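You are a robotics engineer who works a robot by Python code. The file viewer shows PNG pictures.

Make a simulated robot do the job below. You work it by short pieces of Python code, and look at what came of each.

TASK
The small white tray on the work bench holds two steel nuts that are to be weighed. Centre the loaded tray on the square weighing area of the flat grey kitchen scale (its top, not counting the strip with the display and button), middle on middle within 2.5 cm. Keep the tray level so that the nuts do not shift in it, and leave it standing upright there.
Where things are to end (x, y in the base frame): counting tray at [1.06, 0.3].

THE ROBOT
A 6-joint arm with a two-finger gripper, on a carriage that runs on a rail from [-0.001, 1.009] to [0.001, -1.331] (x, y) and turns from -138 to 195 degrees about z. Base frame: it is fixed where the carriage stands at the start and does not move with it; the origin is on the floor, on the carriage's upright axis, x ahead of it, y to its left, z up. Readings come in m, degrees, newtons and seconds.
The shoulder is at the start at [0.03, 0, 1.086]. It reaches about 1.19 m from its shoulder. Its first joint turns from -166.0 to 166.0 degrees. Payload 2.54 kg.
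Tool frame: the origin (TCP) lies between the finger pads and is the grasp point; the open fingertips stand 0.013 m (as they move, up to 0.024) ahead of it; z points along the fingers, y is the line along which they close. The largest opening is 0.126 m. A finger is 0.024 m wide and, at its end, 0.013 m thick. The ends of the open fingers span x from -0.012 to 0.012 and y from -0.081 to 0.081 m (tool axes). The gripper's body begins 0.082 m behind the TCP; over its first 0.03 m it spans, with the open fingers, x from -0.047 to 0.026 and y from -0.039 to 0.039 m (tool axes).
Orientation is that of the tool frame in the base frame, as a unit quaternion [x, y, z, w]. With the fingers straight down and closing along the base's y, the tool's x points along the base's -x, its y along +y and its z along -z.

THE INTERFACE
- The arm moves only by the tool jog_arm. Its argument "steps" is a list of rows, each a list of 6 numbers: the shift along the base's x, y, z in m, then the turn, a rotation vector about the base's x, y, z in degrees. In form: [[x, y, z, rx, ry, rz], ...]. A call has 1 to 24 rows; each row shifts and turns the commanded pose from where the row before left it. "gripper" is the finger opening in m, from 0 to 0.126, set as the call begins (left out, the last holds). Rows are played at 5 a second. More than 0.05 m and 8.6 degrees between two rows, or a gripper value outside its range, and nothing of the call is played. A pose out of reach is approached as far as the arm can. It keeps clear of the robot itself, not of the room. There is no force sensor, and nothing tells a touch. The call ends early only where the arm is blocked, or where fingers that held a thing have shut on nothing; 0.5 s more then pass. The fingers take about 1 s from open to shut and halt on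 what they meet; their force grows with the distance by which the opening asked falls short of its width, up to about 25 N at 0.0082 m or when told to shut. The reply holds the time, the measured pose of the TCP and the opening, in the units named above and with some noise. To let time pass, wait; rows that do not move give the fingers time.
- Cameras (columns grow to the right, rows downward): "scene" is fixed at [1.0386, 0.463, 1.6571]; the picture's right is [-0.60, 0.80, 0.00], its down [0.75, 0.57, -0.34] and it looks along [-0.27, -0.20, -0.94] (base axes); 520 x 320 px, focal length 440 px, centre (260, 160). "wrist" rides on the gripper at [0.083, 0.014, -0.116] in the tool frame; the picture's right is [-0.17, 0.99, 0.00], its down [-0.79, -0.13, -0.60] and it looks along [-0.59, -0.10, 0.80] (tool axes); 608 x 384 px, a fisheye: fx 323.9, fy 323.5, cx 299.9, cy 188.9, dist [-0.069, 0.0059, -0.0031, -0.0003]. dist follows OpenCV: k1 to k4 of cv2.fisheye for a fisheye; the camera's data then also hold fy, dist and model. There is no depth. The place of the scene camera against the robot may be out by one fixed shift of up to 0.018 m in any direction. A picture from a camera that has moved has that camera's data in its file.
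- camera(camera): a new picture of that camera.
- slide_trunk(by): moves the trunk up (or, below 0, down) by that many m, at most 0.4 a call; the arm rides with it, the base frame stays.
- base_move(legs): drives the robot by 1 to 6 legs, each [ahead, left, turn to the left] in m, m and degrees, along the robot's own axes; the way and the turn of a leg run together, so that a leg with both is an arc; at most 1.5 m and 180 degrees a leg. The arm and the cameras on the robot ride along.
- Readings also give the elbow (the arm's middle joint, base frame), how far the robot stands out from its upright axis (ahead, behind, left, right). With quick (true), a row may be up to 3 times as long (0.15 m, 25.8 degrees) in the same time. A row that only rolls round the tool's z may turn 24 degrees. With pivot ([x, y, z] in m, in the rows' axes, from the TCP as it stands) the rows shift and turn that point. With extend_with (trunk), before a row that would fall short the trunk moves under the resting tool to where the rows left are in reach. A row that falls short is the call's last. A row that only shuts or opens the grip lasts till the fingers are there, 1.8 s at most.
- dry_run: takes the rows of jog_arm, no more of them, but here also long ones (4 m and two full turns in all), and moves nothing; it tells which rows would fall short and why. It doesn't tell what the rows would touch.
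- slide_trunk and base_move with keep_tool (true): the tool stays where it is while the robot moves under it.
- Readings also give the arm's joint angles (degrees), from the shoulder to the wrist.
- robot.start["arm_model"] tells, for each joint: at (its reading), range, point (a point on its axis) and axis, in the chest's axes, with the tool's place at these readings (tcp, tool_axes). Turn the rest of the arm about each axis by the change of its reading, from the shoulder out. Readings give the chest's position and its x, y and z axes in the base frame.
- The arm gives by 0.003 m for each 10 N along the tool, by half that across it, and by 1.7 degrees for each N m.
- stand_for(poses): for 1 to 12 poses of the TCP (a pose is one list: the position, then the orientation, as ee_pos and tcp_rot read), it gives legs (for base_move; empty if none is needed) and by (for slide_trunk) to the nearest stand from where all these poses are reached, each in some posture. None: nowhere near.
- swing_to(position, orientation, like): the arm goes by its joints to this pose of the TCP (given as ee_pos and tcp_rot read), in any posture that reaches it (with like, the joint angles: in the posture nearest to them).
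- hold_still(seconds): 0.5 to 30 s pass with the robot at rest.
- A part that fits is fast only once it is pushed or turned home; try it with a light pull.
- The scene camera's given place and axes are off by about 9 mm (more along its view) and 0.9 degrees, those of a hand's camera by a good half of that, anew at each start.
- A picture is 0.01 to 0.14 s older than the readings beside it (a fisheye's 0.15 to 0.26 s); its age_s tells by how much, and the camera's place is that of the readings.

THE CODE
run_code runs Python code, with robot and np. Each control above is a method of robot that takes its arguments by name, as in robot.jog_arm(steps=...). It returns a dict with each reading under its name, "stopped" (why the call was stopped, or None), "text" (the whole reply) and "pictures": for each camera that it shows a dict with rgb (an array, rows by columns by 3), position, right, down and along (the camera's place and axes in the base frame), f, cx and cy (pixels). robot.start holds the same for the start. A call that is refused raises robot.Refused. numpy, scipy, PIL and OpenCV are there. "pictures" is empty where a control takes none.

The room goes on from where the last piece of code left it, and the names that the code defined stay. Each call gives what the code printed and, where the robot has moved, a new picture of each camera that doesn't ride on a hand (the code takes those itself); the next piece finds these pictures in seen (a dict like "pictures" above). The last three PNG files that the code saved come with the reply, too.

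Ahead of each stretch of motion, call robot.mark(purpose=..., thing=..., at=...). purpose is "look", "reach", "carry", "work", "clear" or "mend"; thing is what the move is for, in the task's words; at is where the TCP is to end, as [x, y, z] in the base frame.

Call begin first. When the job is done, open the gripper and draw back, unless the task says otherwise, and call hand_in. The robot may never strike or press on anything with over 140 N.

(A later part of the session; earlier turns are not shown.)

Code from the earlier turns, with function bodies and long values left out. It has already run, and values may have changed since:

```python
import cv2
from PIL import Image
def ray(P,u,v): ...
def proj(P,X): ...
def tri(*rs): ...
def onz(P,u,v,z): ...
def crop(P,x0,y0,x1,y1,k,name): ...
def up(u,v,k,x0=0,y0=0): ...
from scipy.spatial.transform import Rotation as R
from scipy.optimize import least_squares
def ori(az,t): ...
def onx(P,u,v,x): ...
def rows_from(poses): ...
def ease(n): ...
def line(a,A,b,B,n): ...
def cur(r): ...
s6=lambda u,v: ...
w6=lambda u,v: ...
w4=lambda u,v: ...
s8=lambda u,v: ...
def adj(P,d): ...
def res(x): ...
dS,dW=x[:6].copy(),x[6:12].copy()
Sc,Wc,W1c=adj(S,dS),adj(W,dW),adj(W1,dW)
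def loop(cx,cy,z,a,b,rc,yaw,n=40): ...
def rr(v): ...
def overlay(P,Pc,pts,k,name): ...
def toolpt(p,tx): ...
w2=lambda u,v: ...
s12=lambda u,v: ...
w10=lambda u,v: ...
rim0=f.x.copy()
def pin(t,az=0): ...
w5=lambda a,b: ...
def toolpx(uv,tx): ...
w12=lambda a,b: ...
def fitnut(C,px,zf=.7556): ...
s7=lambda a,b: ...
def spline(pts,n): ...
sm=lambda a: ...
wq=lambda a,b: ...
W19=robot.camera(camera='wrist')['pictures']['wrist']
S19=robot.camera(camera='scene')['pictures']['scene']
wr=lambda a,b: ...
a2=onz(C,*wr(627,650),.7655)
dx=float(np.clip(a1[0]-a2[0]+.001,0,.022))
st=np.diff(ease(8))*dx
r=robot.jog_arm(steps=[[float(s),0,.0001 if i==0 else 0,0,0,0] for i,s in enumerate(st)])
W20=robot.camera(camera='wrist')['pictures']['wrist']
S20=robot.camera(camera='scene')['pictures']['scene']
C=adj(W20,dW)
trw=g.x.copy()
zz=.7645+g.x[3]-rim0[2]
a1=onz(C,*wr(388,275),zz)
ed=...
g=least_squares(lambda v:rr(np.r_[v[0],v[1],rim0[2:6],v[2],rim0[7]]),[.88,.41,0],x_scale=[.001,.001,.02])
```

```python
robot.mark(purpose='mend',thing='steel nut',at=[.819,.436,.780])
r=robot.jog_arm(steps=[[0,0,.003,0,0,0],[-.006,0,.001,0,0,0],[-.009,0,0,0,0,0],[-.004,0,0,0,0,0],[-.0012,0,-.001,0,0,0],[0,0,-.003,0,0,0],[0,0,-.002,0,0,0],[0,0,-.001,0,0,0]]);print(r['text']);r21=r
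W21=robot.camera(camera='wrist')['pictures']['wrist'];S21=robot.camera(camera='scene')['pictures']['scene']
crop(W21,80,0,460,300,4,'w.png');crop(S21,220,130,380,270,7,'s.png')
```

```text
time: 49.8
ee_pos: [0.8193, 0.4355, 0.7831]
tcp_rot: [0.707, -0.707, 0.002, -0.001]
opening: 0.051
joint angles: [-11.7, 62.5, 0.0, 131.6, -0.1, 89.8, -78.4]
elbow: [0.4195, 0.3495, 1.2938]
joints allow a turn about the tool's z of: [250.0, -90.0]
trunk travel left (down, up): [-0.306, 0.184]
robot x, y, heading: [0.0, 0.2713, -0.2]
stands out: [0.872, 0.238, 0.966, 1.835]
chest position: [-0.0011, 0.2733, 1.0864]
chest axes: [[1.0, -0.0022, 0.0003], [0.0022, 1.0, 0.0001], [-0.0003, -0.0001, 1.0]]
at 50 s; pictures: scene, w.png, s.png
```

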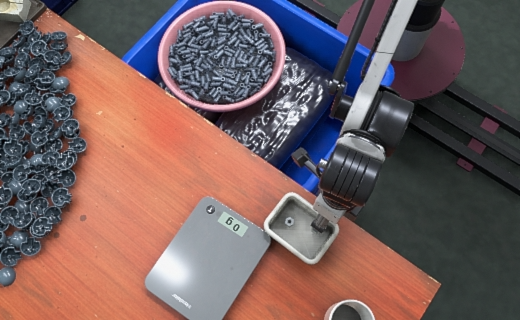

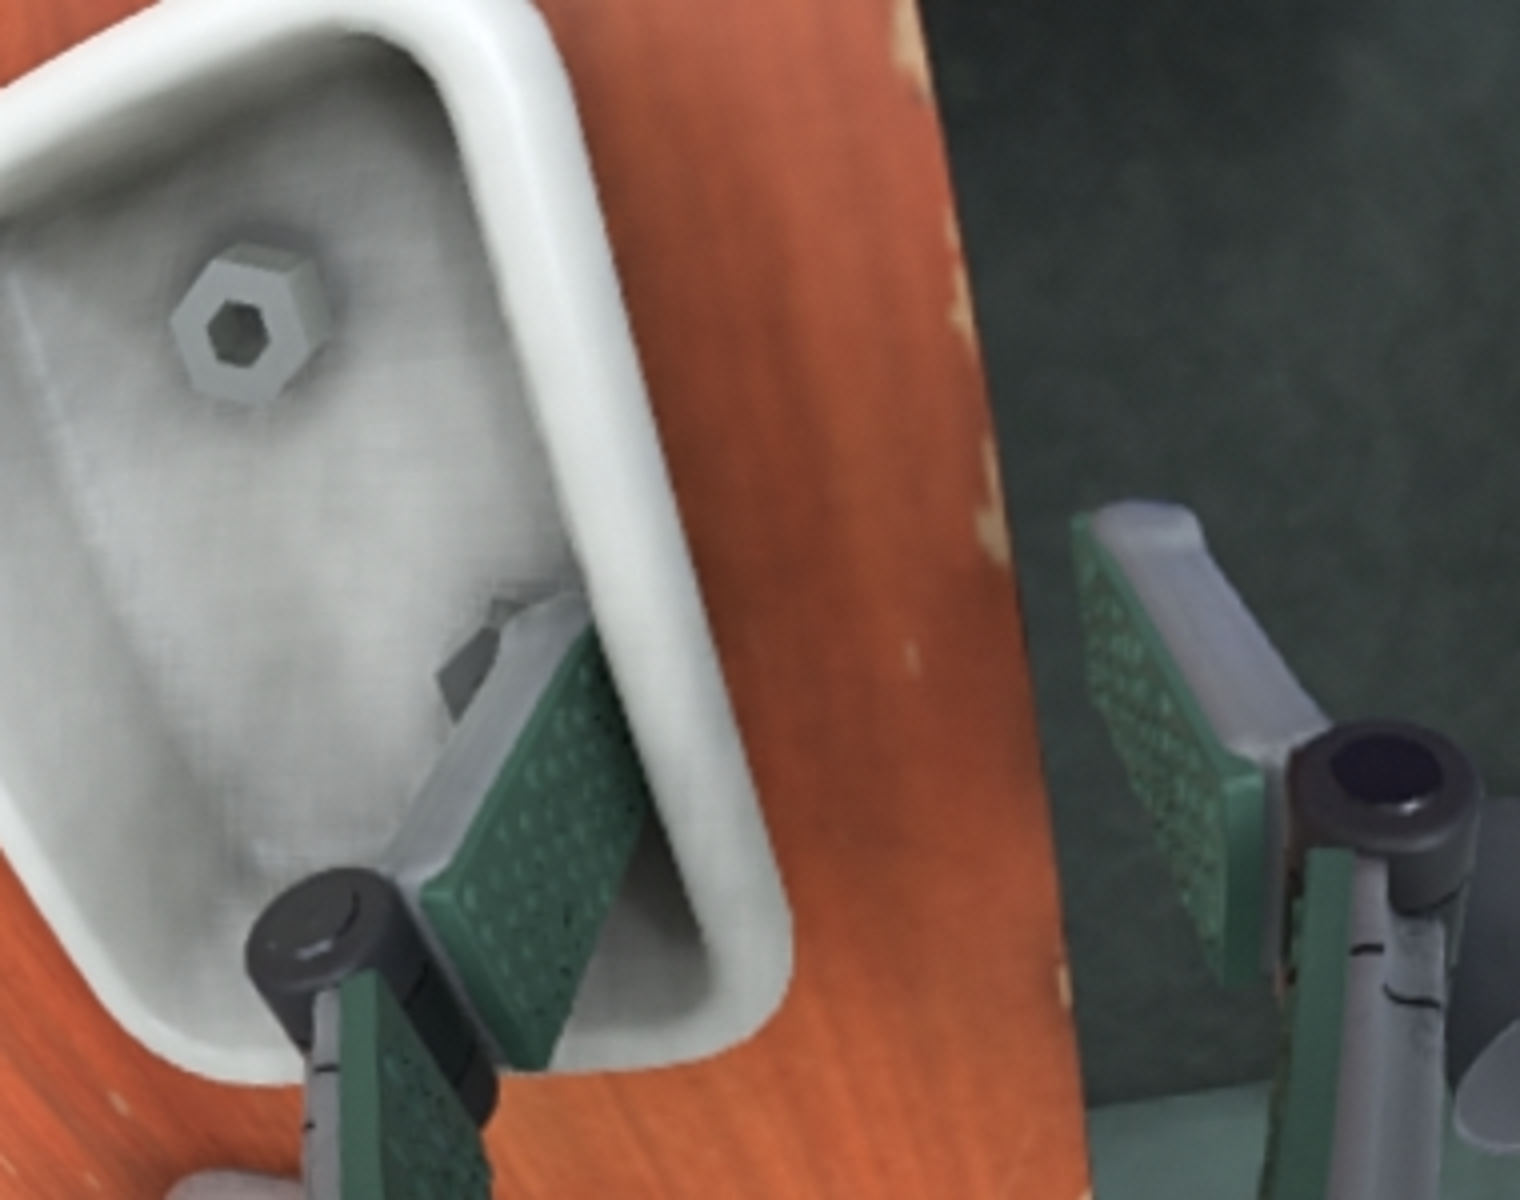

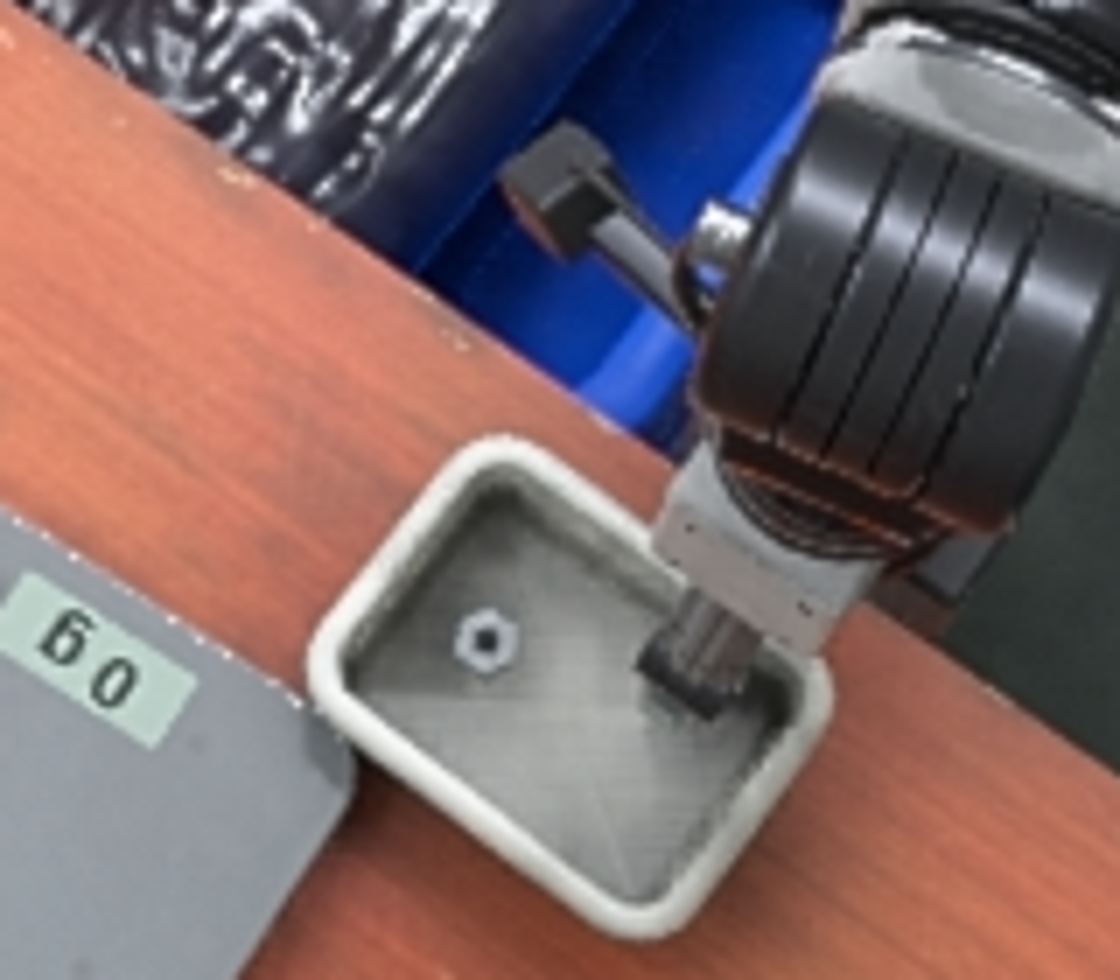

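```python
r=robot.jog_arm(steps=[[0,0,.0026,0,0,0],[.002,0,0,0,0,0],[.0025,0,0,0,0,0]]);print(r['text']);r22=r
W22=robot.camera(camera='wrist')['pictures']['wrist'];S22=robot.camera(camera='scene')['pictures']['scene']
crop(W22,80,0,460,300,4,'w.png');crop(S22,220,130,380,270,7,'s.png')
```

```text
time: 50.8
ee_pos: [0.8239, 0.4348, 0.7837]
tcp_rot: [0.708, -0.706, 0.0, -0.001]
opening: 0.0506
joint angles: [-11.7, 62.9, 0.0, 130.8, 0.0, 90.0, -78.5]
elbow: [0.4171, 0.3509, 1.2914]
joints allow a turn about the tool's z of: [250.0, -90.0]
trunk travel left (down, up): [-0.306, 0.184]
robot x, y, heading: [0.0, 0.2713, -0.2]
stands out: [0.876, 0.238, 0.966, 1.835]
chest position: [-0.001, 0.2734, 1.0863]
chest axes: [[1.0, -0.0022, 0.0002], [0.0022, 1.0, 0.0], [-0.0002, 0.0, 1.0]]
at 51 s; pictures: scene, w.png, s.png
```

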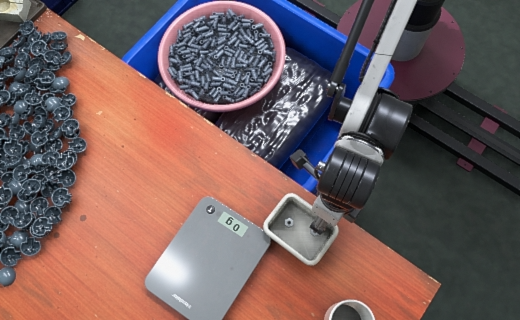

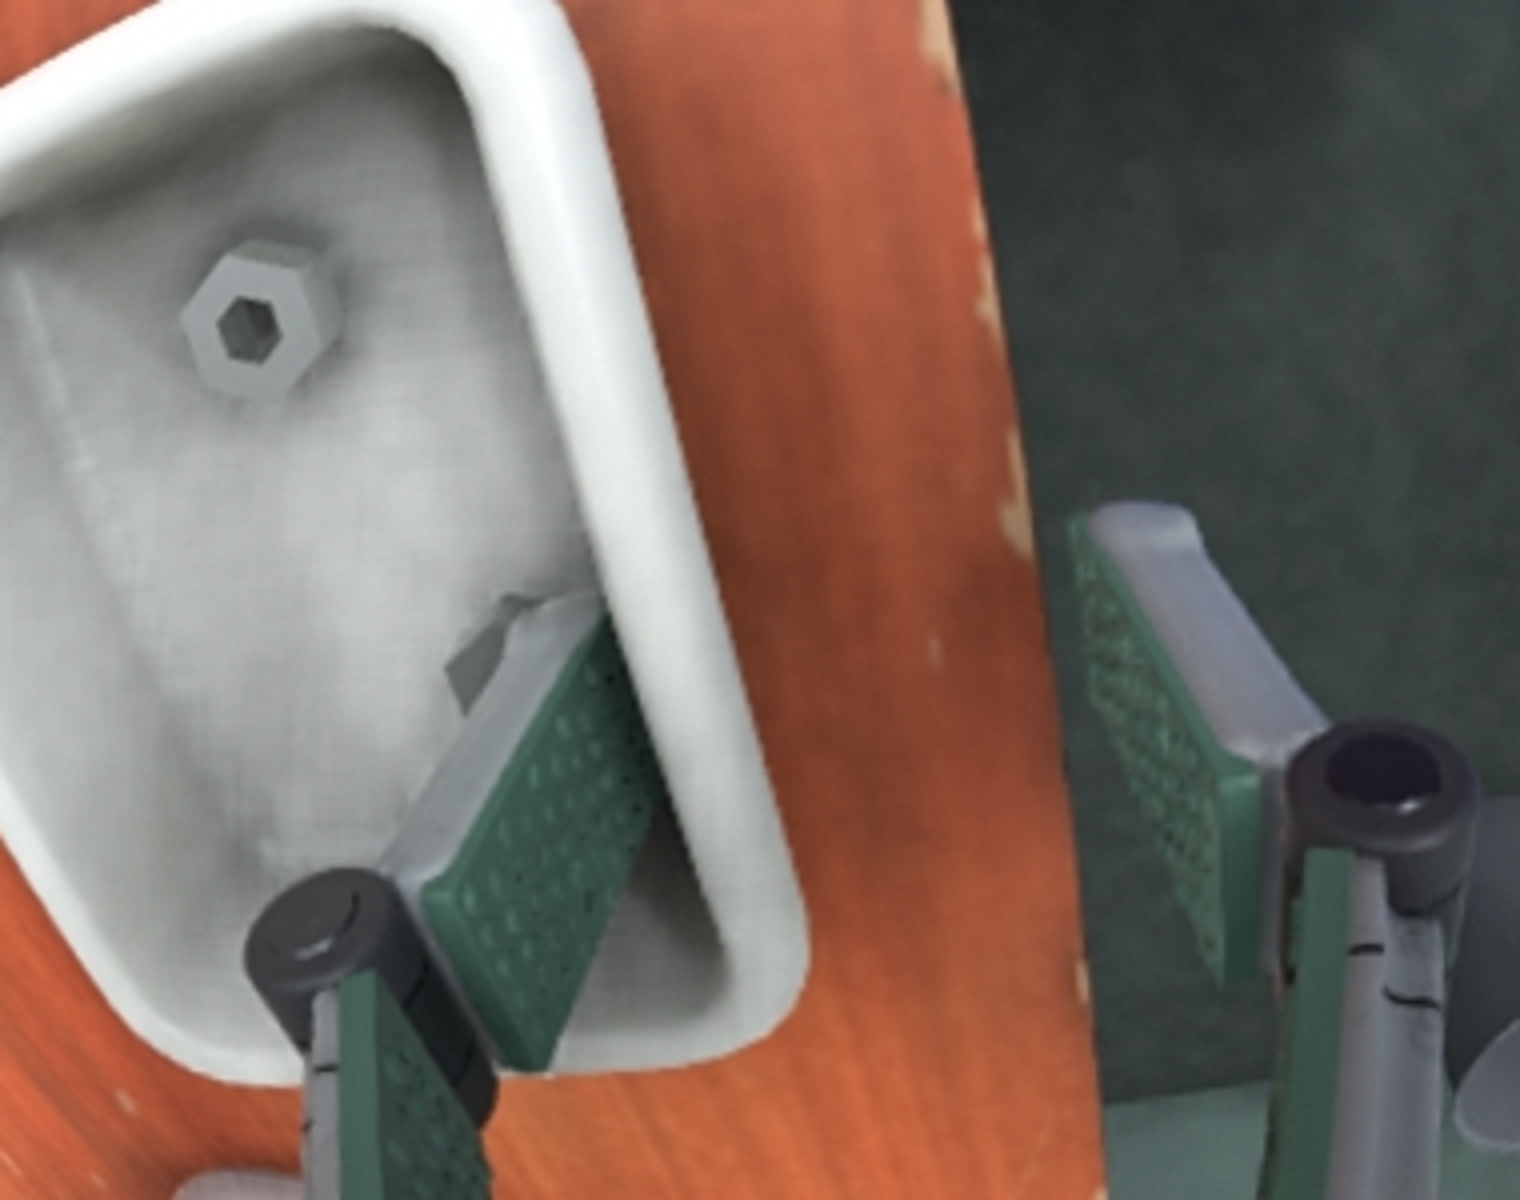

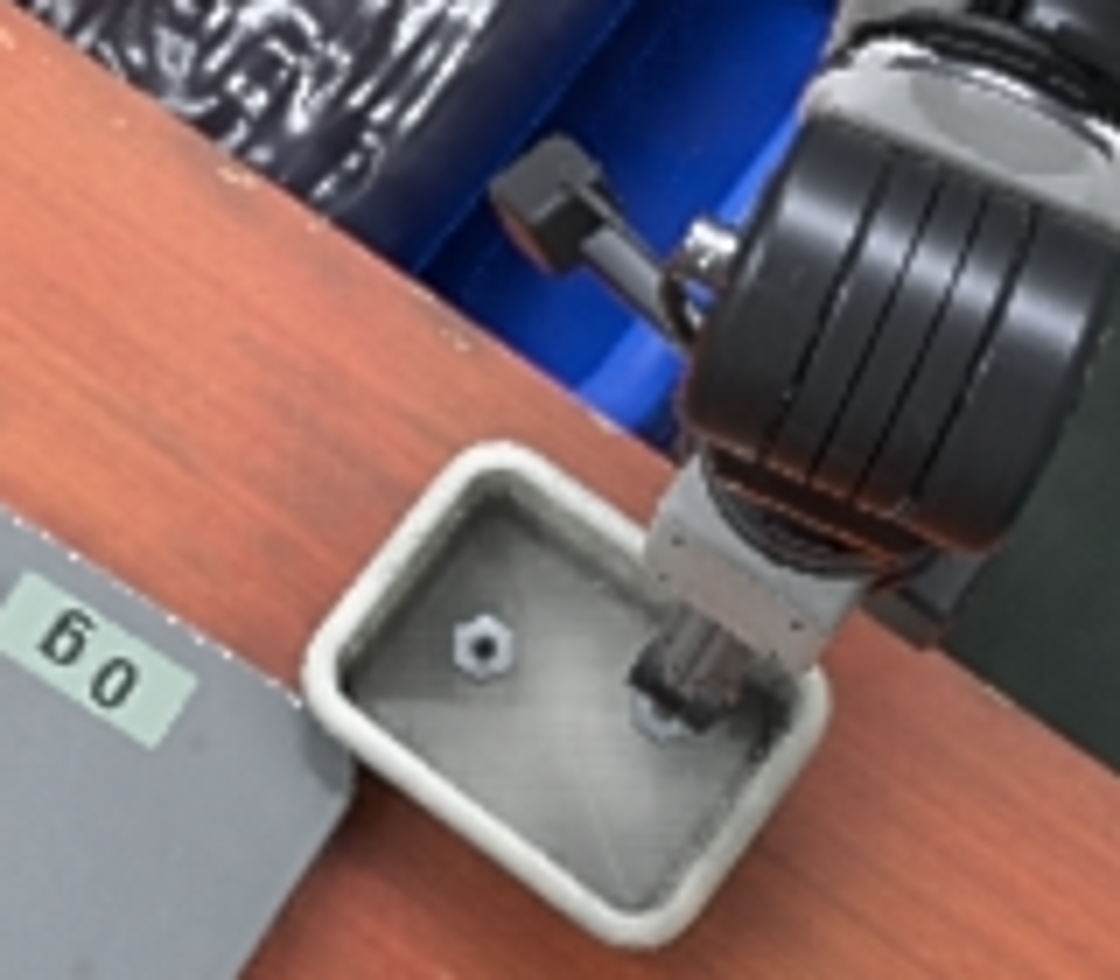

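```python
C=adj(W22,dW);print('nut vertex',onz(C,*wr(444,667),.765),'nut1',onz(C,*wr(248,329),.765),'tcp',r22['ee_pos'])
r=robot.jog_arm(steps=[[0,0,.003,0,0,0],[-.003,-.002,0,0,0,0],[-.004,-.002,0,0,0,0],[-.003,0,0,0,0,0],[-.001,0,-.0015,0,0,0],[0,0,-.0015,0,0,0],[0,0,-.001,0,0,0],[0]*6]);print(r['text']);r23=r
W23=robot.camera(camera='wrist')['pictures']['wrist'];S23=robot.camera(camera='scene')['pictures']['scene']
crop(W23,80,0,460,300,4,'w.png');crop(S23,220,130,380,270,7,'s.png')
```

```text
nut vertex [0.87568181 0.43290719 0.765     ] nut1 [0.88452658 0.3849892  0.765     ] tcp [0.8239, 0.4348, 0.7837]
time: 52.5
ee_pos: [0.8124, 0.4319, 0.7812]
tcp_rot: [0.708, -0.706, 0.0, 0.001]
opening: 0.05
joint angles: [-11.6, 61.9, 0.0, 132.4, 0.0, 90.1, -78.6]
elbow: [0.4153, 0.3527, 1.2968]
joints allow a turn about the tool's z of: [250.0, -90.0]
trunk travel left (down, up): [-0.306, 0.184]
robot x, y, heading: [0.0, 0.2713, -0.2]
stands out: [0.865, 0.238, 0.966, 1.835]
chest position: [-0.0008, 0.2734, 1.0863]
chest axes: [[1.0, -0.0023, 0.0], [0.0023, 1.0, 0.0], [0.0, 0.0, 1.0]]
at 53 s; pictures: scene, w.png, s.png
```

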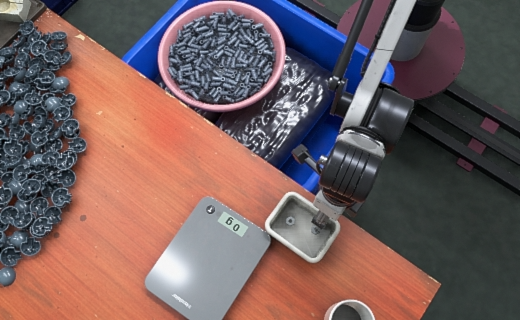

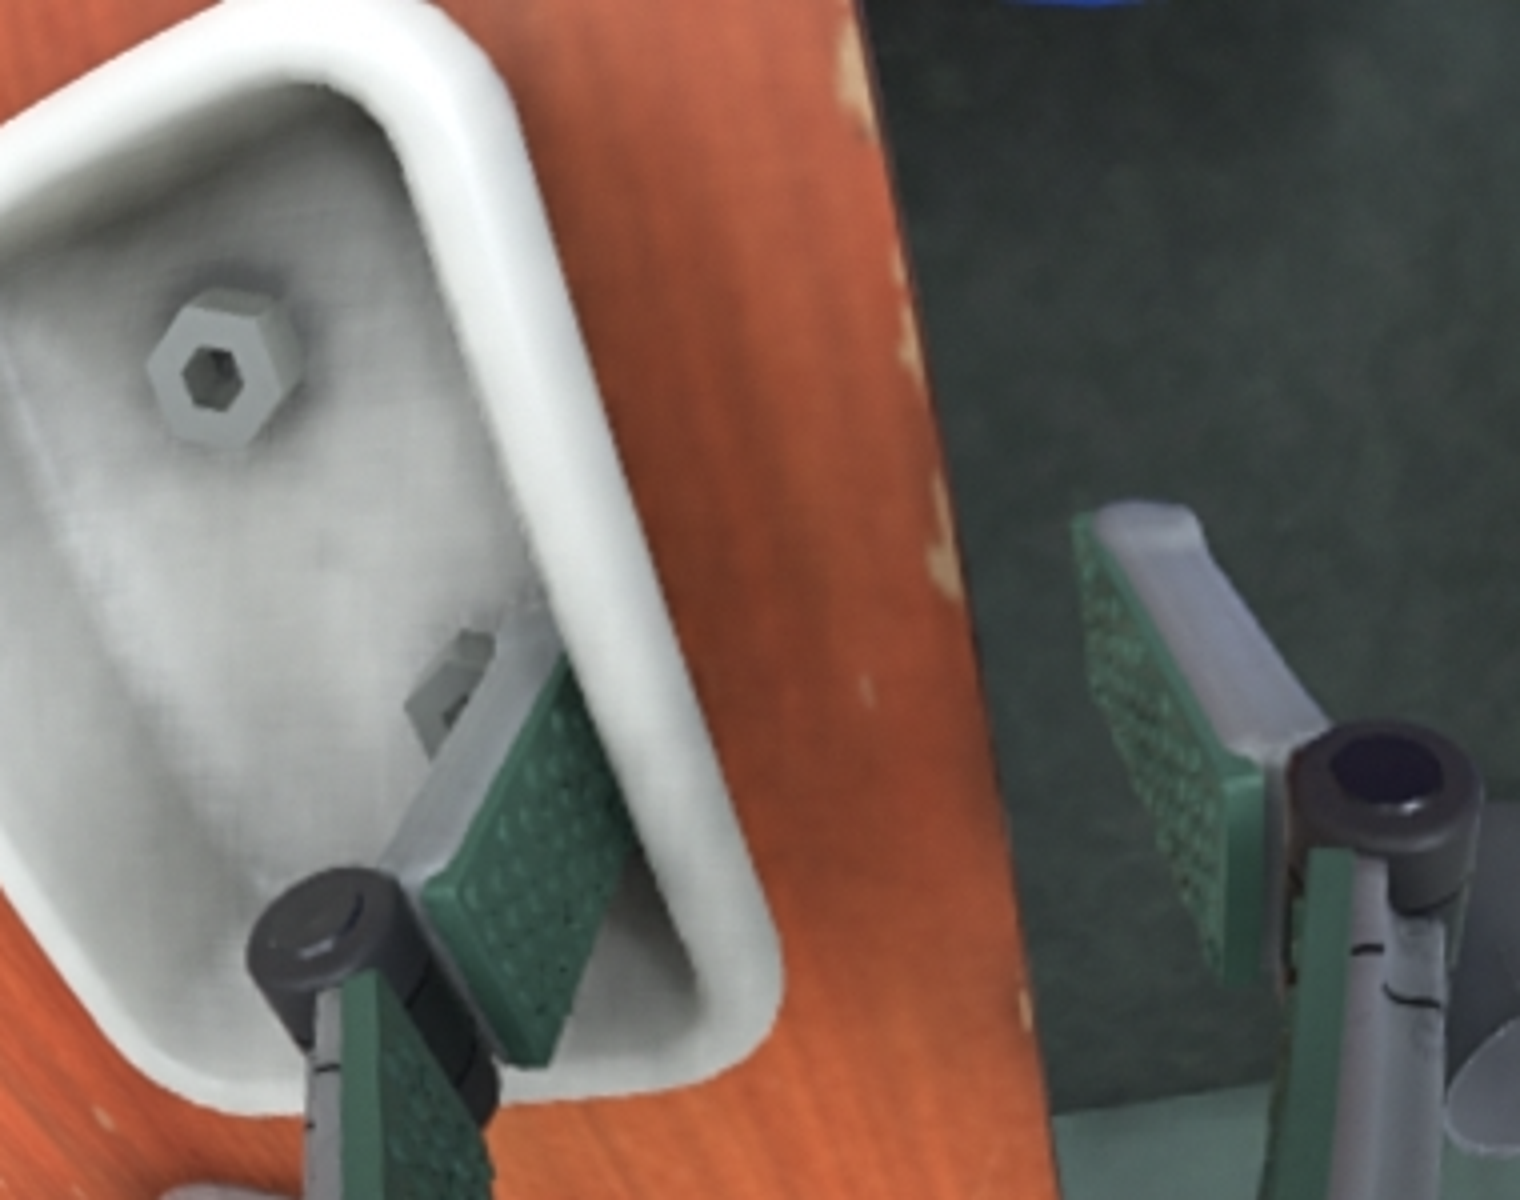

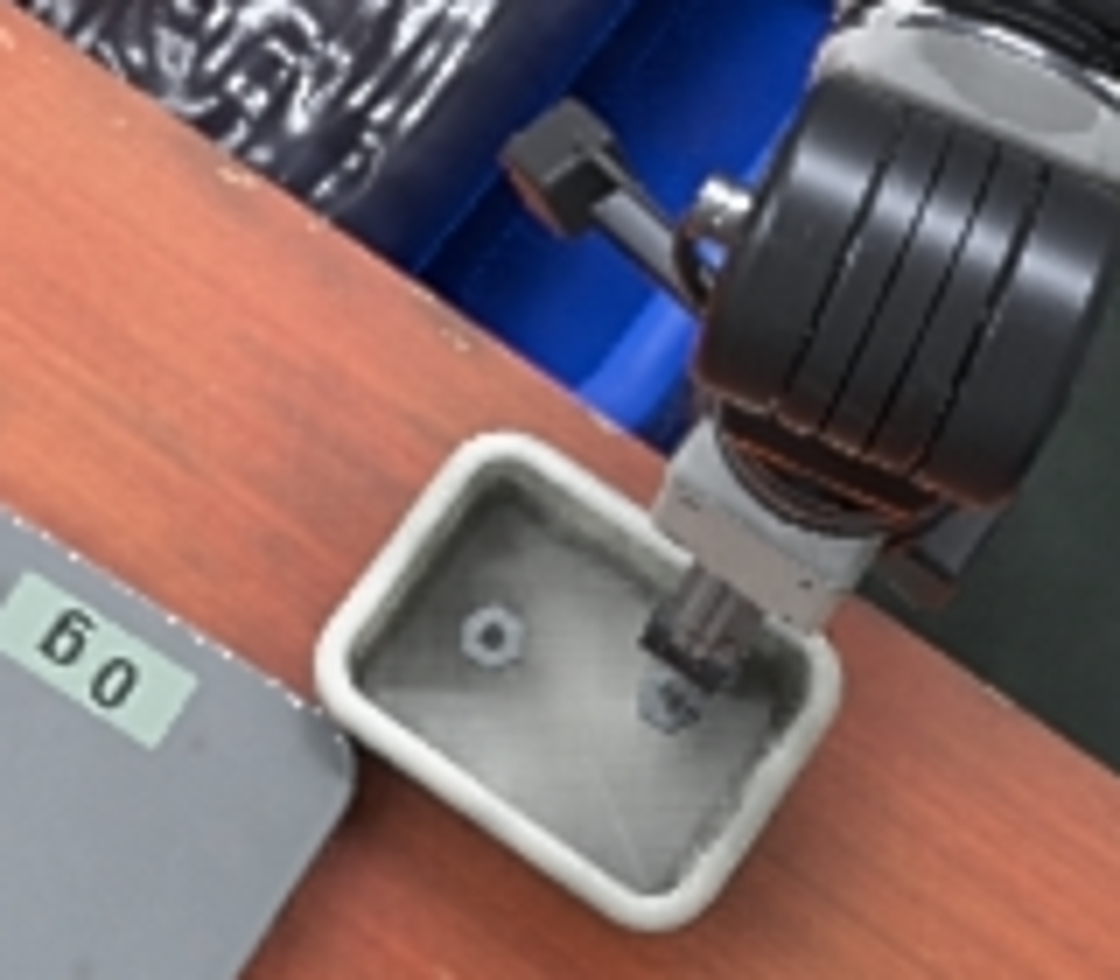

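```python
def trayS(px,g0):
    global ed
    ed=[ray(Sc,*s7(*p)) for p in px]
    return least_squares(lambda v:rr(np.r_[v[0],v[1],rim0[2:6],v[2],rim0[7]]),g0,x_scale=[.001,.001,.02]).x
t23=trayS([(315,670),(350,595),(425,490),(503,430),(595,470),(385,762),(545,878),(650,932),(745,850),(820,740),(842,680)],[.88,.41,0]);print(t23)
b1=onz(Sc,*s7(492,636),.7645);b2=onz(Sc,*s7(670,703),.7645);print(b1[:2]-t23[:2],b2[:2]-t23[:2])
st=np.diff(ease(7))*.0165
robot.mark(purpose='mend',thing='steel nut',at=[.829,.432,.780])
r=robot.jog_arm(steps=[[float(s),0,-.001 if i<2 else 0,0,0,0] for i,s in enumerate(st)]);print(r['text']);r24=r
W24=robot.camera(camera='wrist')['pictures']['wrist'];S24=robot.camera(camera='scene')['pictures']['scene']
crop(W24,80,0,460,300,4,'w.png');crop(S24,220,130,380,270,7,'s.png')
```

```text
[0.88052752 0.41045591 0.00701412]
[ 0.00059555 -0.02789986] [-0.01465073  0.02517221]
time: 54.5
ee_pos: [0.8294, 0.431, 0.7807]
tcp_rot: [0.708, -0.706, 0.0, 0.001]
opening: 0.05
joint angles: [-11.3, 63.9, 0.0, 130.2, 0.0, 90.1, -78.9]
elbow: [0.4234, 0.3509, 1.2849]
joints allow a turn about the tool's z of: [250.0, -90.0]
trunk travel left (down, up): [-0.306, 0.184]
robot x, y, heading: [0.0, 0.2713, -0.2]
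stands out: [0.883, 0.238, 0.966, 1.835]
chest position: [-0.0008, 0.2734, 1.0863]
chest axes: [[1.0, -0.0023, 0.0], [0.0023, 1.0, 0.0], [0.0, 0.0, 1.0]]
at 54 s; pictures: scene, w.png, s.png
```

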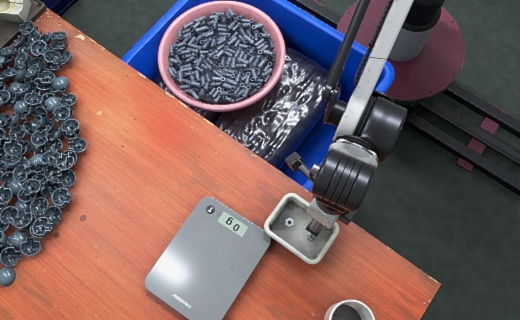

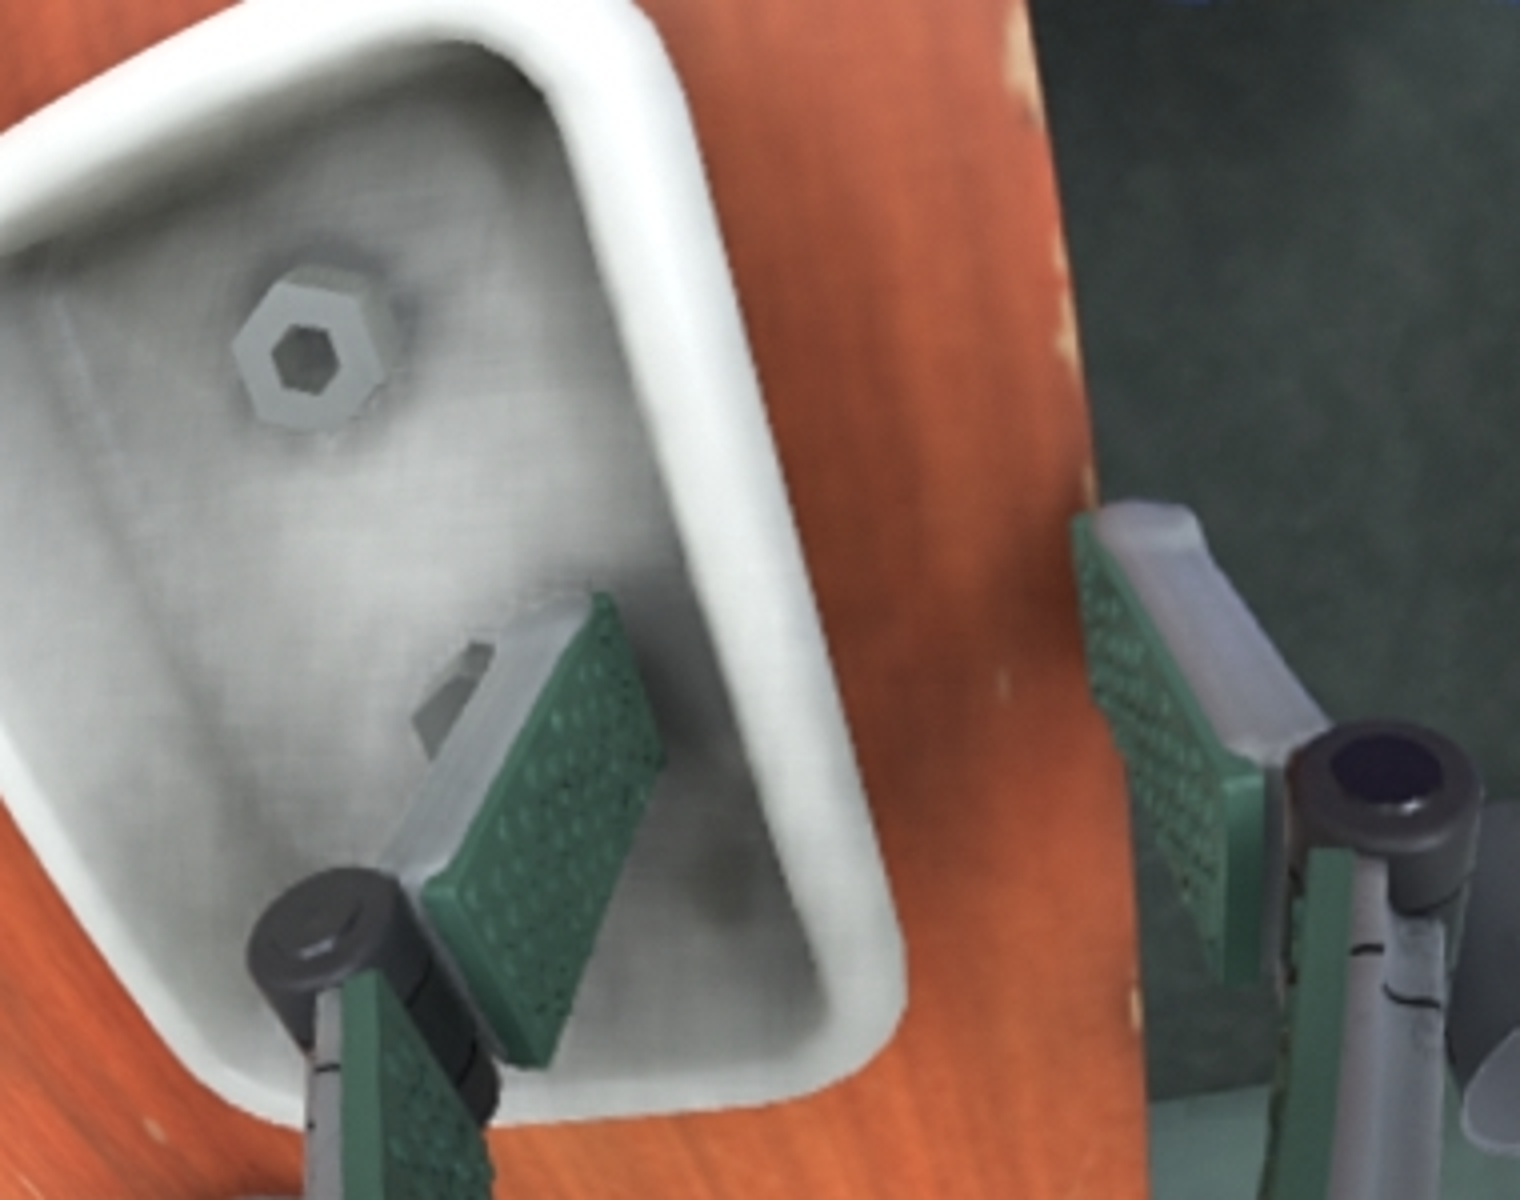

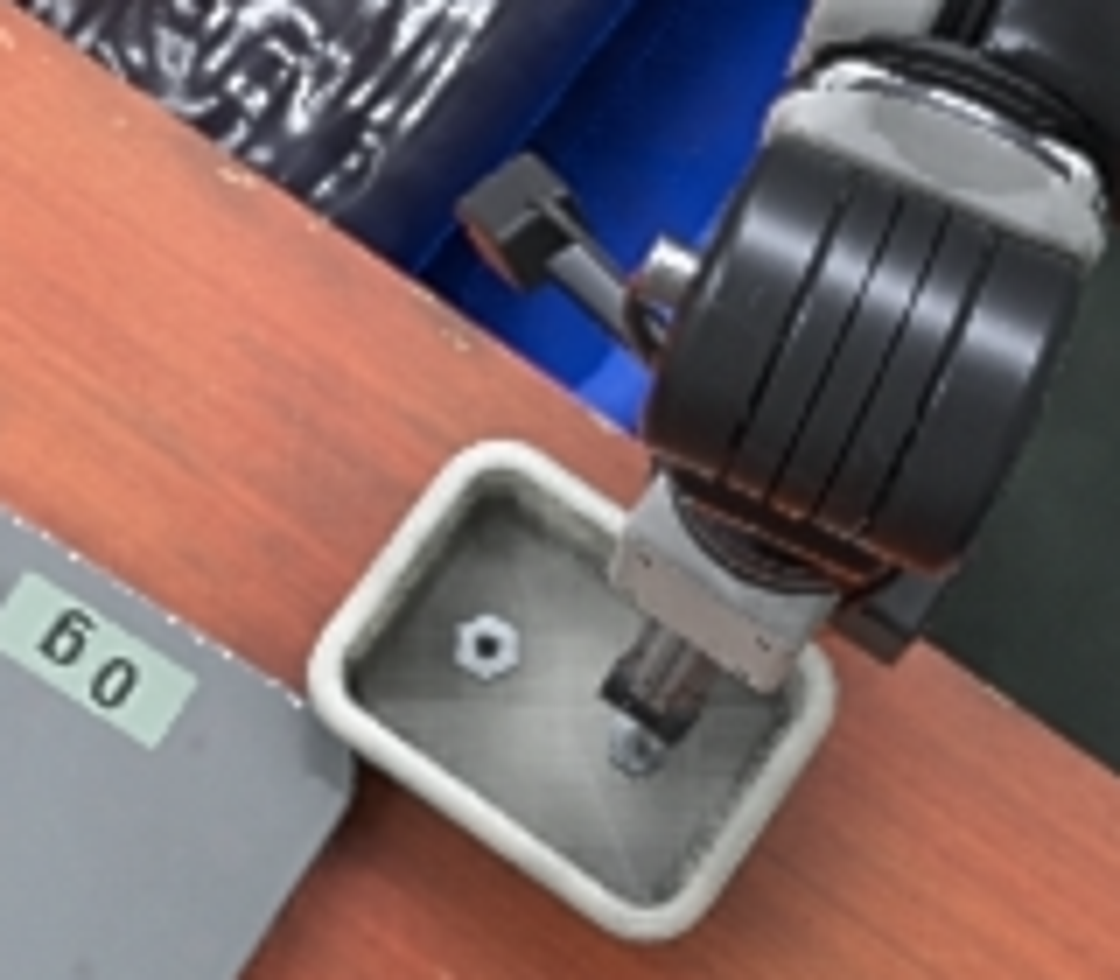

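```python
t24=trayS([(308,680),(345,600),(420,497),(497,438),(590,477),(380,772),(540,887),(645,941),(740,858),(812,750),(836,690)],[.88,.41,0]);print(t24)
print(onz(Sc,*s7(487,646),.7645)[:2]-t24[:2],onz(Sc,*s7(638,746),.7645)[:2]-t24[:2])
TP=25;RW=pin(TP,.5);GW=np.array([t24[0]-.053,.411,.790])
robot.mark(purpose='reach',thing='small white tray',at=GW.tolist())
r=robot.jog_arm(steps=rows_from(line(*cur(r24),GW,RW,8)),gripper=.03);print(r['text']);r25=r
W25=robot.camera(camera='wrist')['pictures']['wrist'];S25=robot.camera(camera='scene')['pictures']['scene']
crop(W25,80,0,460,300,4,'w.png');crop(S25,220,130,380,270,7,'s.png')
```

```text
[0.88350617 0.41038779 0.00734149]
[ 0.00090855 -0.02725723] [-0.001739    0.02501455]
time: 56.5
ee_pos: [0.8316, 0.4121, 0.7894]
tcp_rot: [0.694, -0.687, 0.151, -0.154]
opening: 0.0294
joint angles: [-11.2, 56.0, 0.0, 143.7, -4.7, 65.4, -78.4]
elbow: [0.3931, 0.3438, 1.3351]
joints allow a turn about the tool's z of: [250.0, -90.0]
trunk travel left (down, up): [-0.306, 0.184]
robot x, y, heading: [0.0, 0.2713, -0.2]
stands out: [0.865, 0.238, 0.966, 1.835]
chest position: [-0.0007, 0.2734, 1.0863]
chest axes: [[1.0, -0.0023, -0.0001], [0.0023, 1.0, -0.0001], [0.0001, 0.0001, 1.0]]
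at 56 s; pictures: scene, w.png, s.png
```

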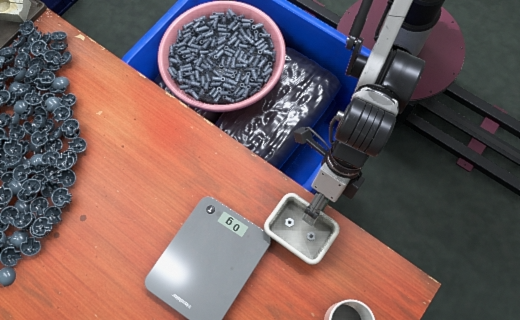

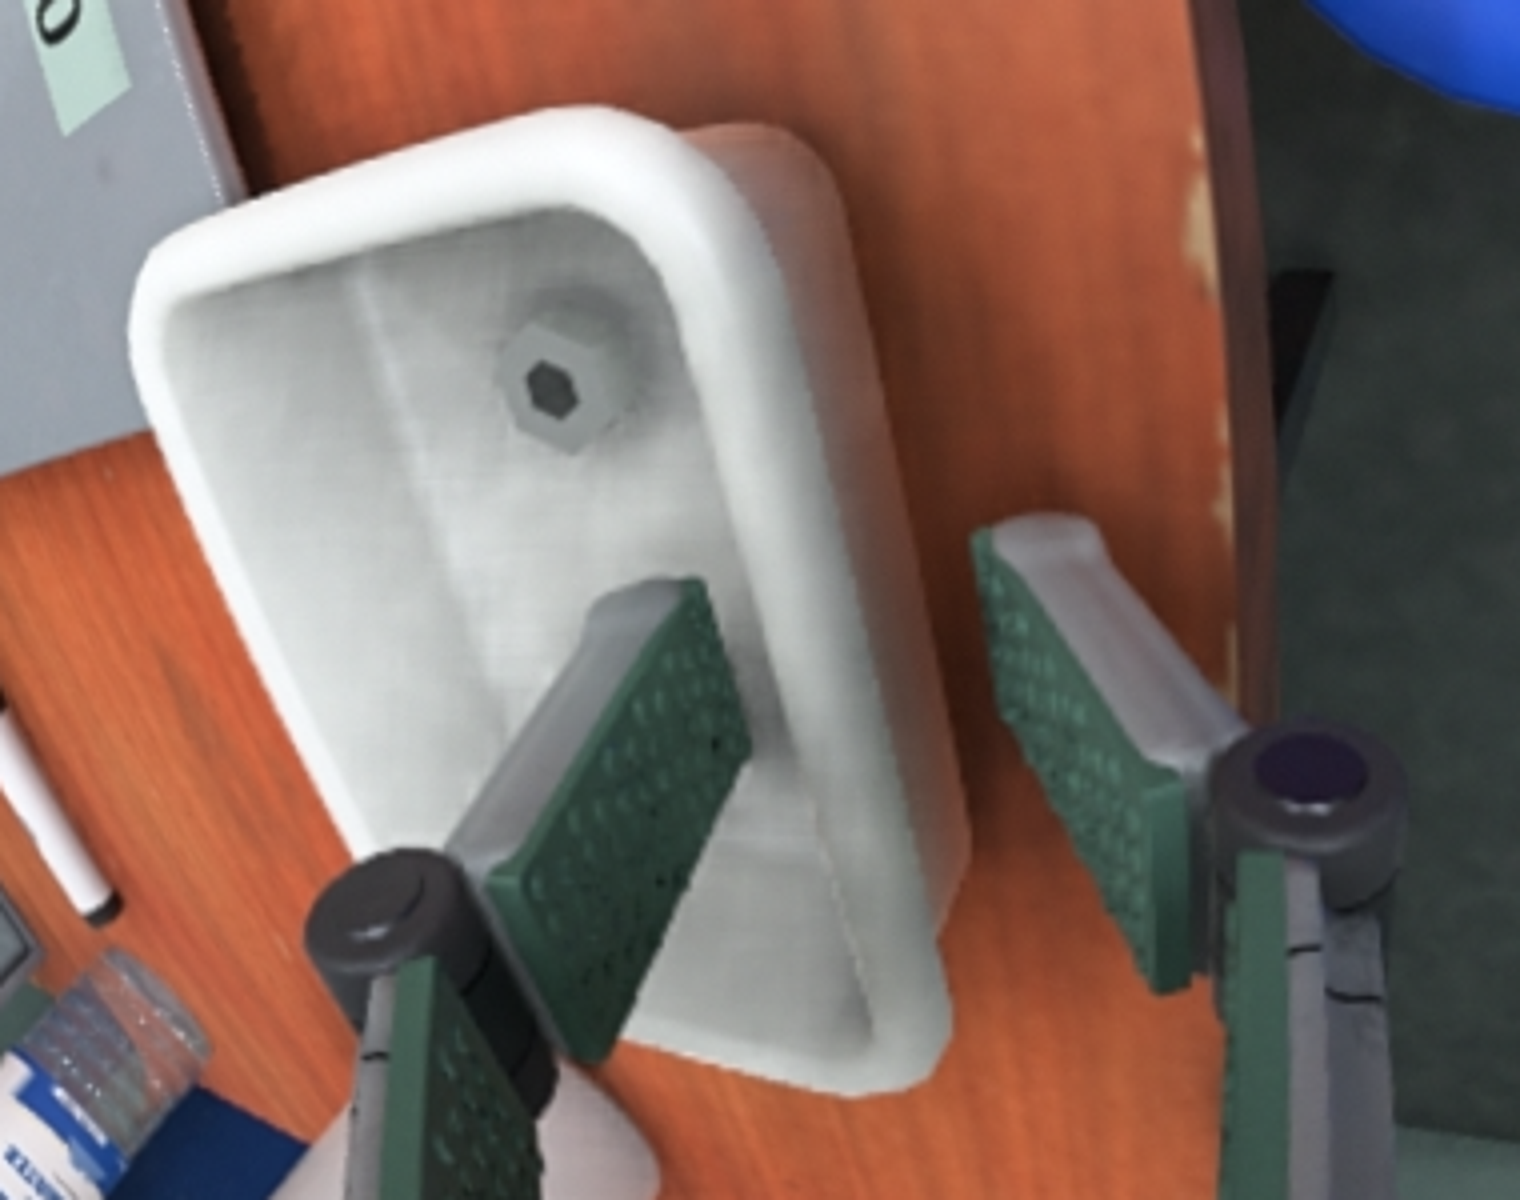

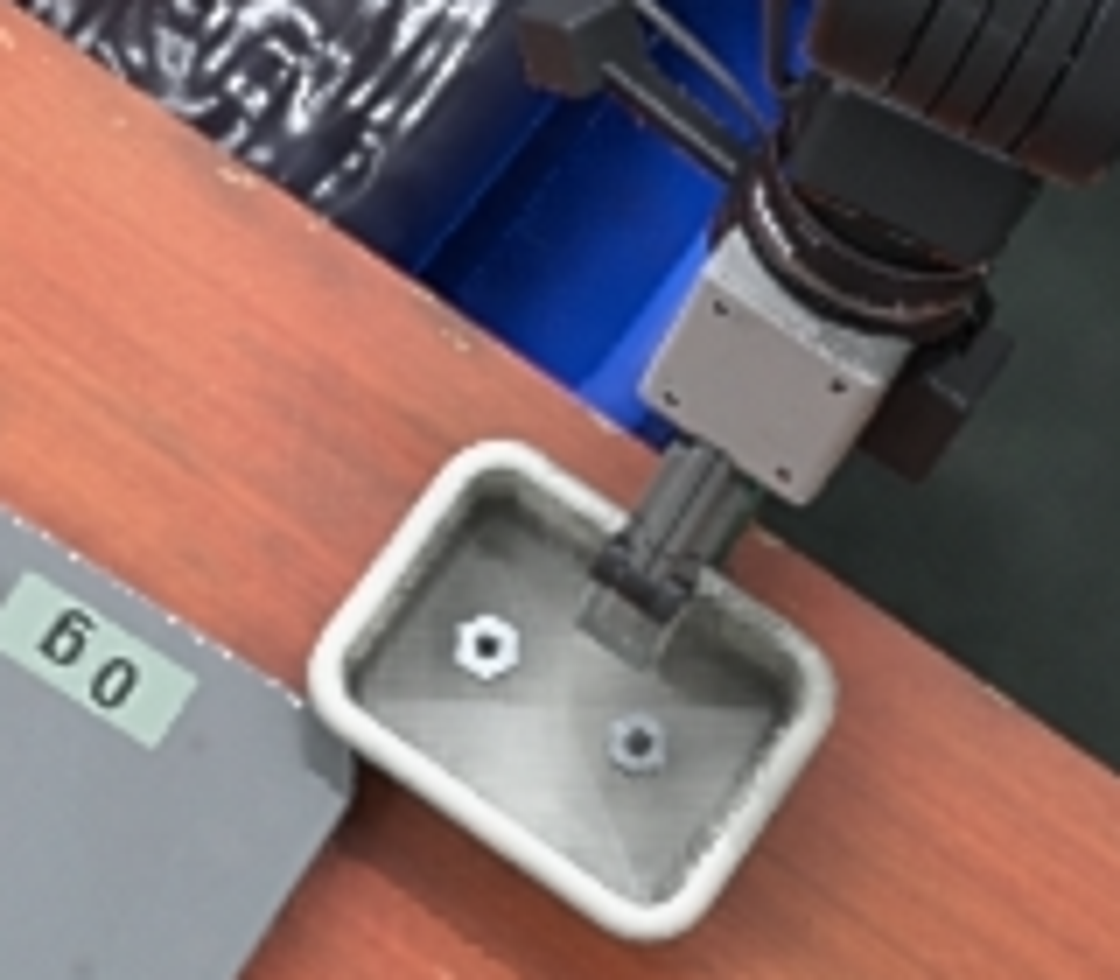

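```python
def fit6(rays,g0):
    L0=loop(0,0,0,*rim0[3:6],0)
    def e(v):
        P=R.from_rotvec(v[3:],degrees=True).apply(L0)+v[:3]
        return [np.linalg.norm(np.cross(P-o,d),axis=1).min()-rim0[7] for o,d in rays]
    s=least_squares(e,g0,x_scale=[.001]*3+[1]*3,diff_step=None);return s.x,np.std(s.fun)
C=adj(W25,dW)
T25,e=fit6([ray(C,*wr(*p)) for p in [(128,330),(160,245),(400,152),(590,104),(720,170),(790,320),(845,530),(895,740),(950,1010),(860,1096),(680,1056),(320,810),(200,540),(400,243),(720,470),(800,790),(750,1035)]],[.8835,.412,.79,.1,.1,.4]);print(T25.round(4),e)
robot.mark(purpose='reach',thing='small white tray',at=(GW+[0,0,-.003]).tolist())
r=robot.jog_arm(steps=[[0,0,-.0015,0,0,0],[0,0,-.001,0,0,0],[0]*6],gripper=.010);print(r['text']);r26=r
def look(Tt):
    Wq=robot.camera(camera='wrist')['pictures']['wrist'];Sq=robot.camera(camera='scene')['pictures']['scene']
    C=adj(Wq,dW);im=cv2.resize(Wq['rgb'][0:300,80:460],None,fx=4,fy=4,interpolation=cv2.INTER_CUBIC)
    for X in R.from_rotvec(Tt[3:],degrees=True).apply(loop(0,0,0,*rim0[3:6],0)[::25])+Tt[:3]:
        q=(proj(C,X)-[80,0]+.5)*4-.5;cv2.circle(im,tuple(int(round(a)) for a in q),3,(255,0,0),-1)
    Image.fromarray(im).save('w.png');return Wq,Sq
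W26,S26=look(T25);crop(S26,220,130,380,270,7,'s.png')
```

```text
[ 0.8808  0.4144  0.7902  0.3526 -1.3113  1.1017] 0.0008477487828488289
time: 57.1
ee_pos: [0.8308, 0.4117, 0.7879]
tcp_rot: [0.693, -0.687, 0.151, -0.155]
opening: 0.0096
joint angles: [-11.2, 56.1, 0.0, 144.0, -4.7, 65.4, -78.5]
elbow: [0.3926, 0.3415, 1.3372]
joints allow a turn about the tool's z of: [250.0, -90.0]
trunk travel left (down, up): [-0.306, 0.184]
robot x, y, heading: [0.0, 0.2713, -0.2]
stands out: [0.858, 0.238, 0.966, 1.835]
chest position: [-0.0008, 0.2734, 1.0863]
chest axes: [[1.0, -0.0023, 0.0], [0.0023, 1.0, 0.0], [0.0, 0.0, 1.0]]
at 57 s; pictures: scene, w.png, s.png
```

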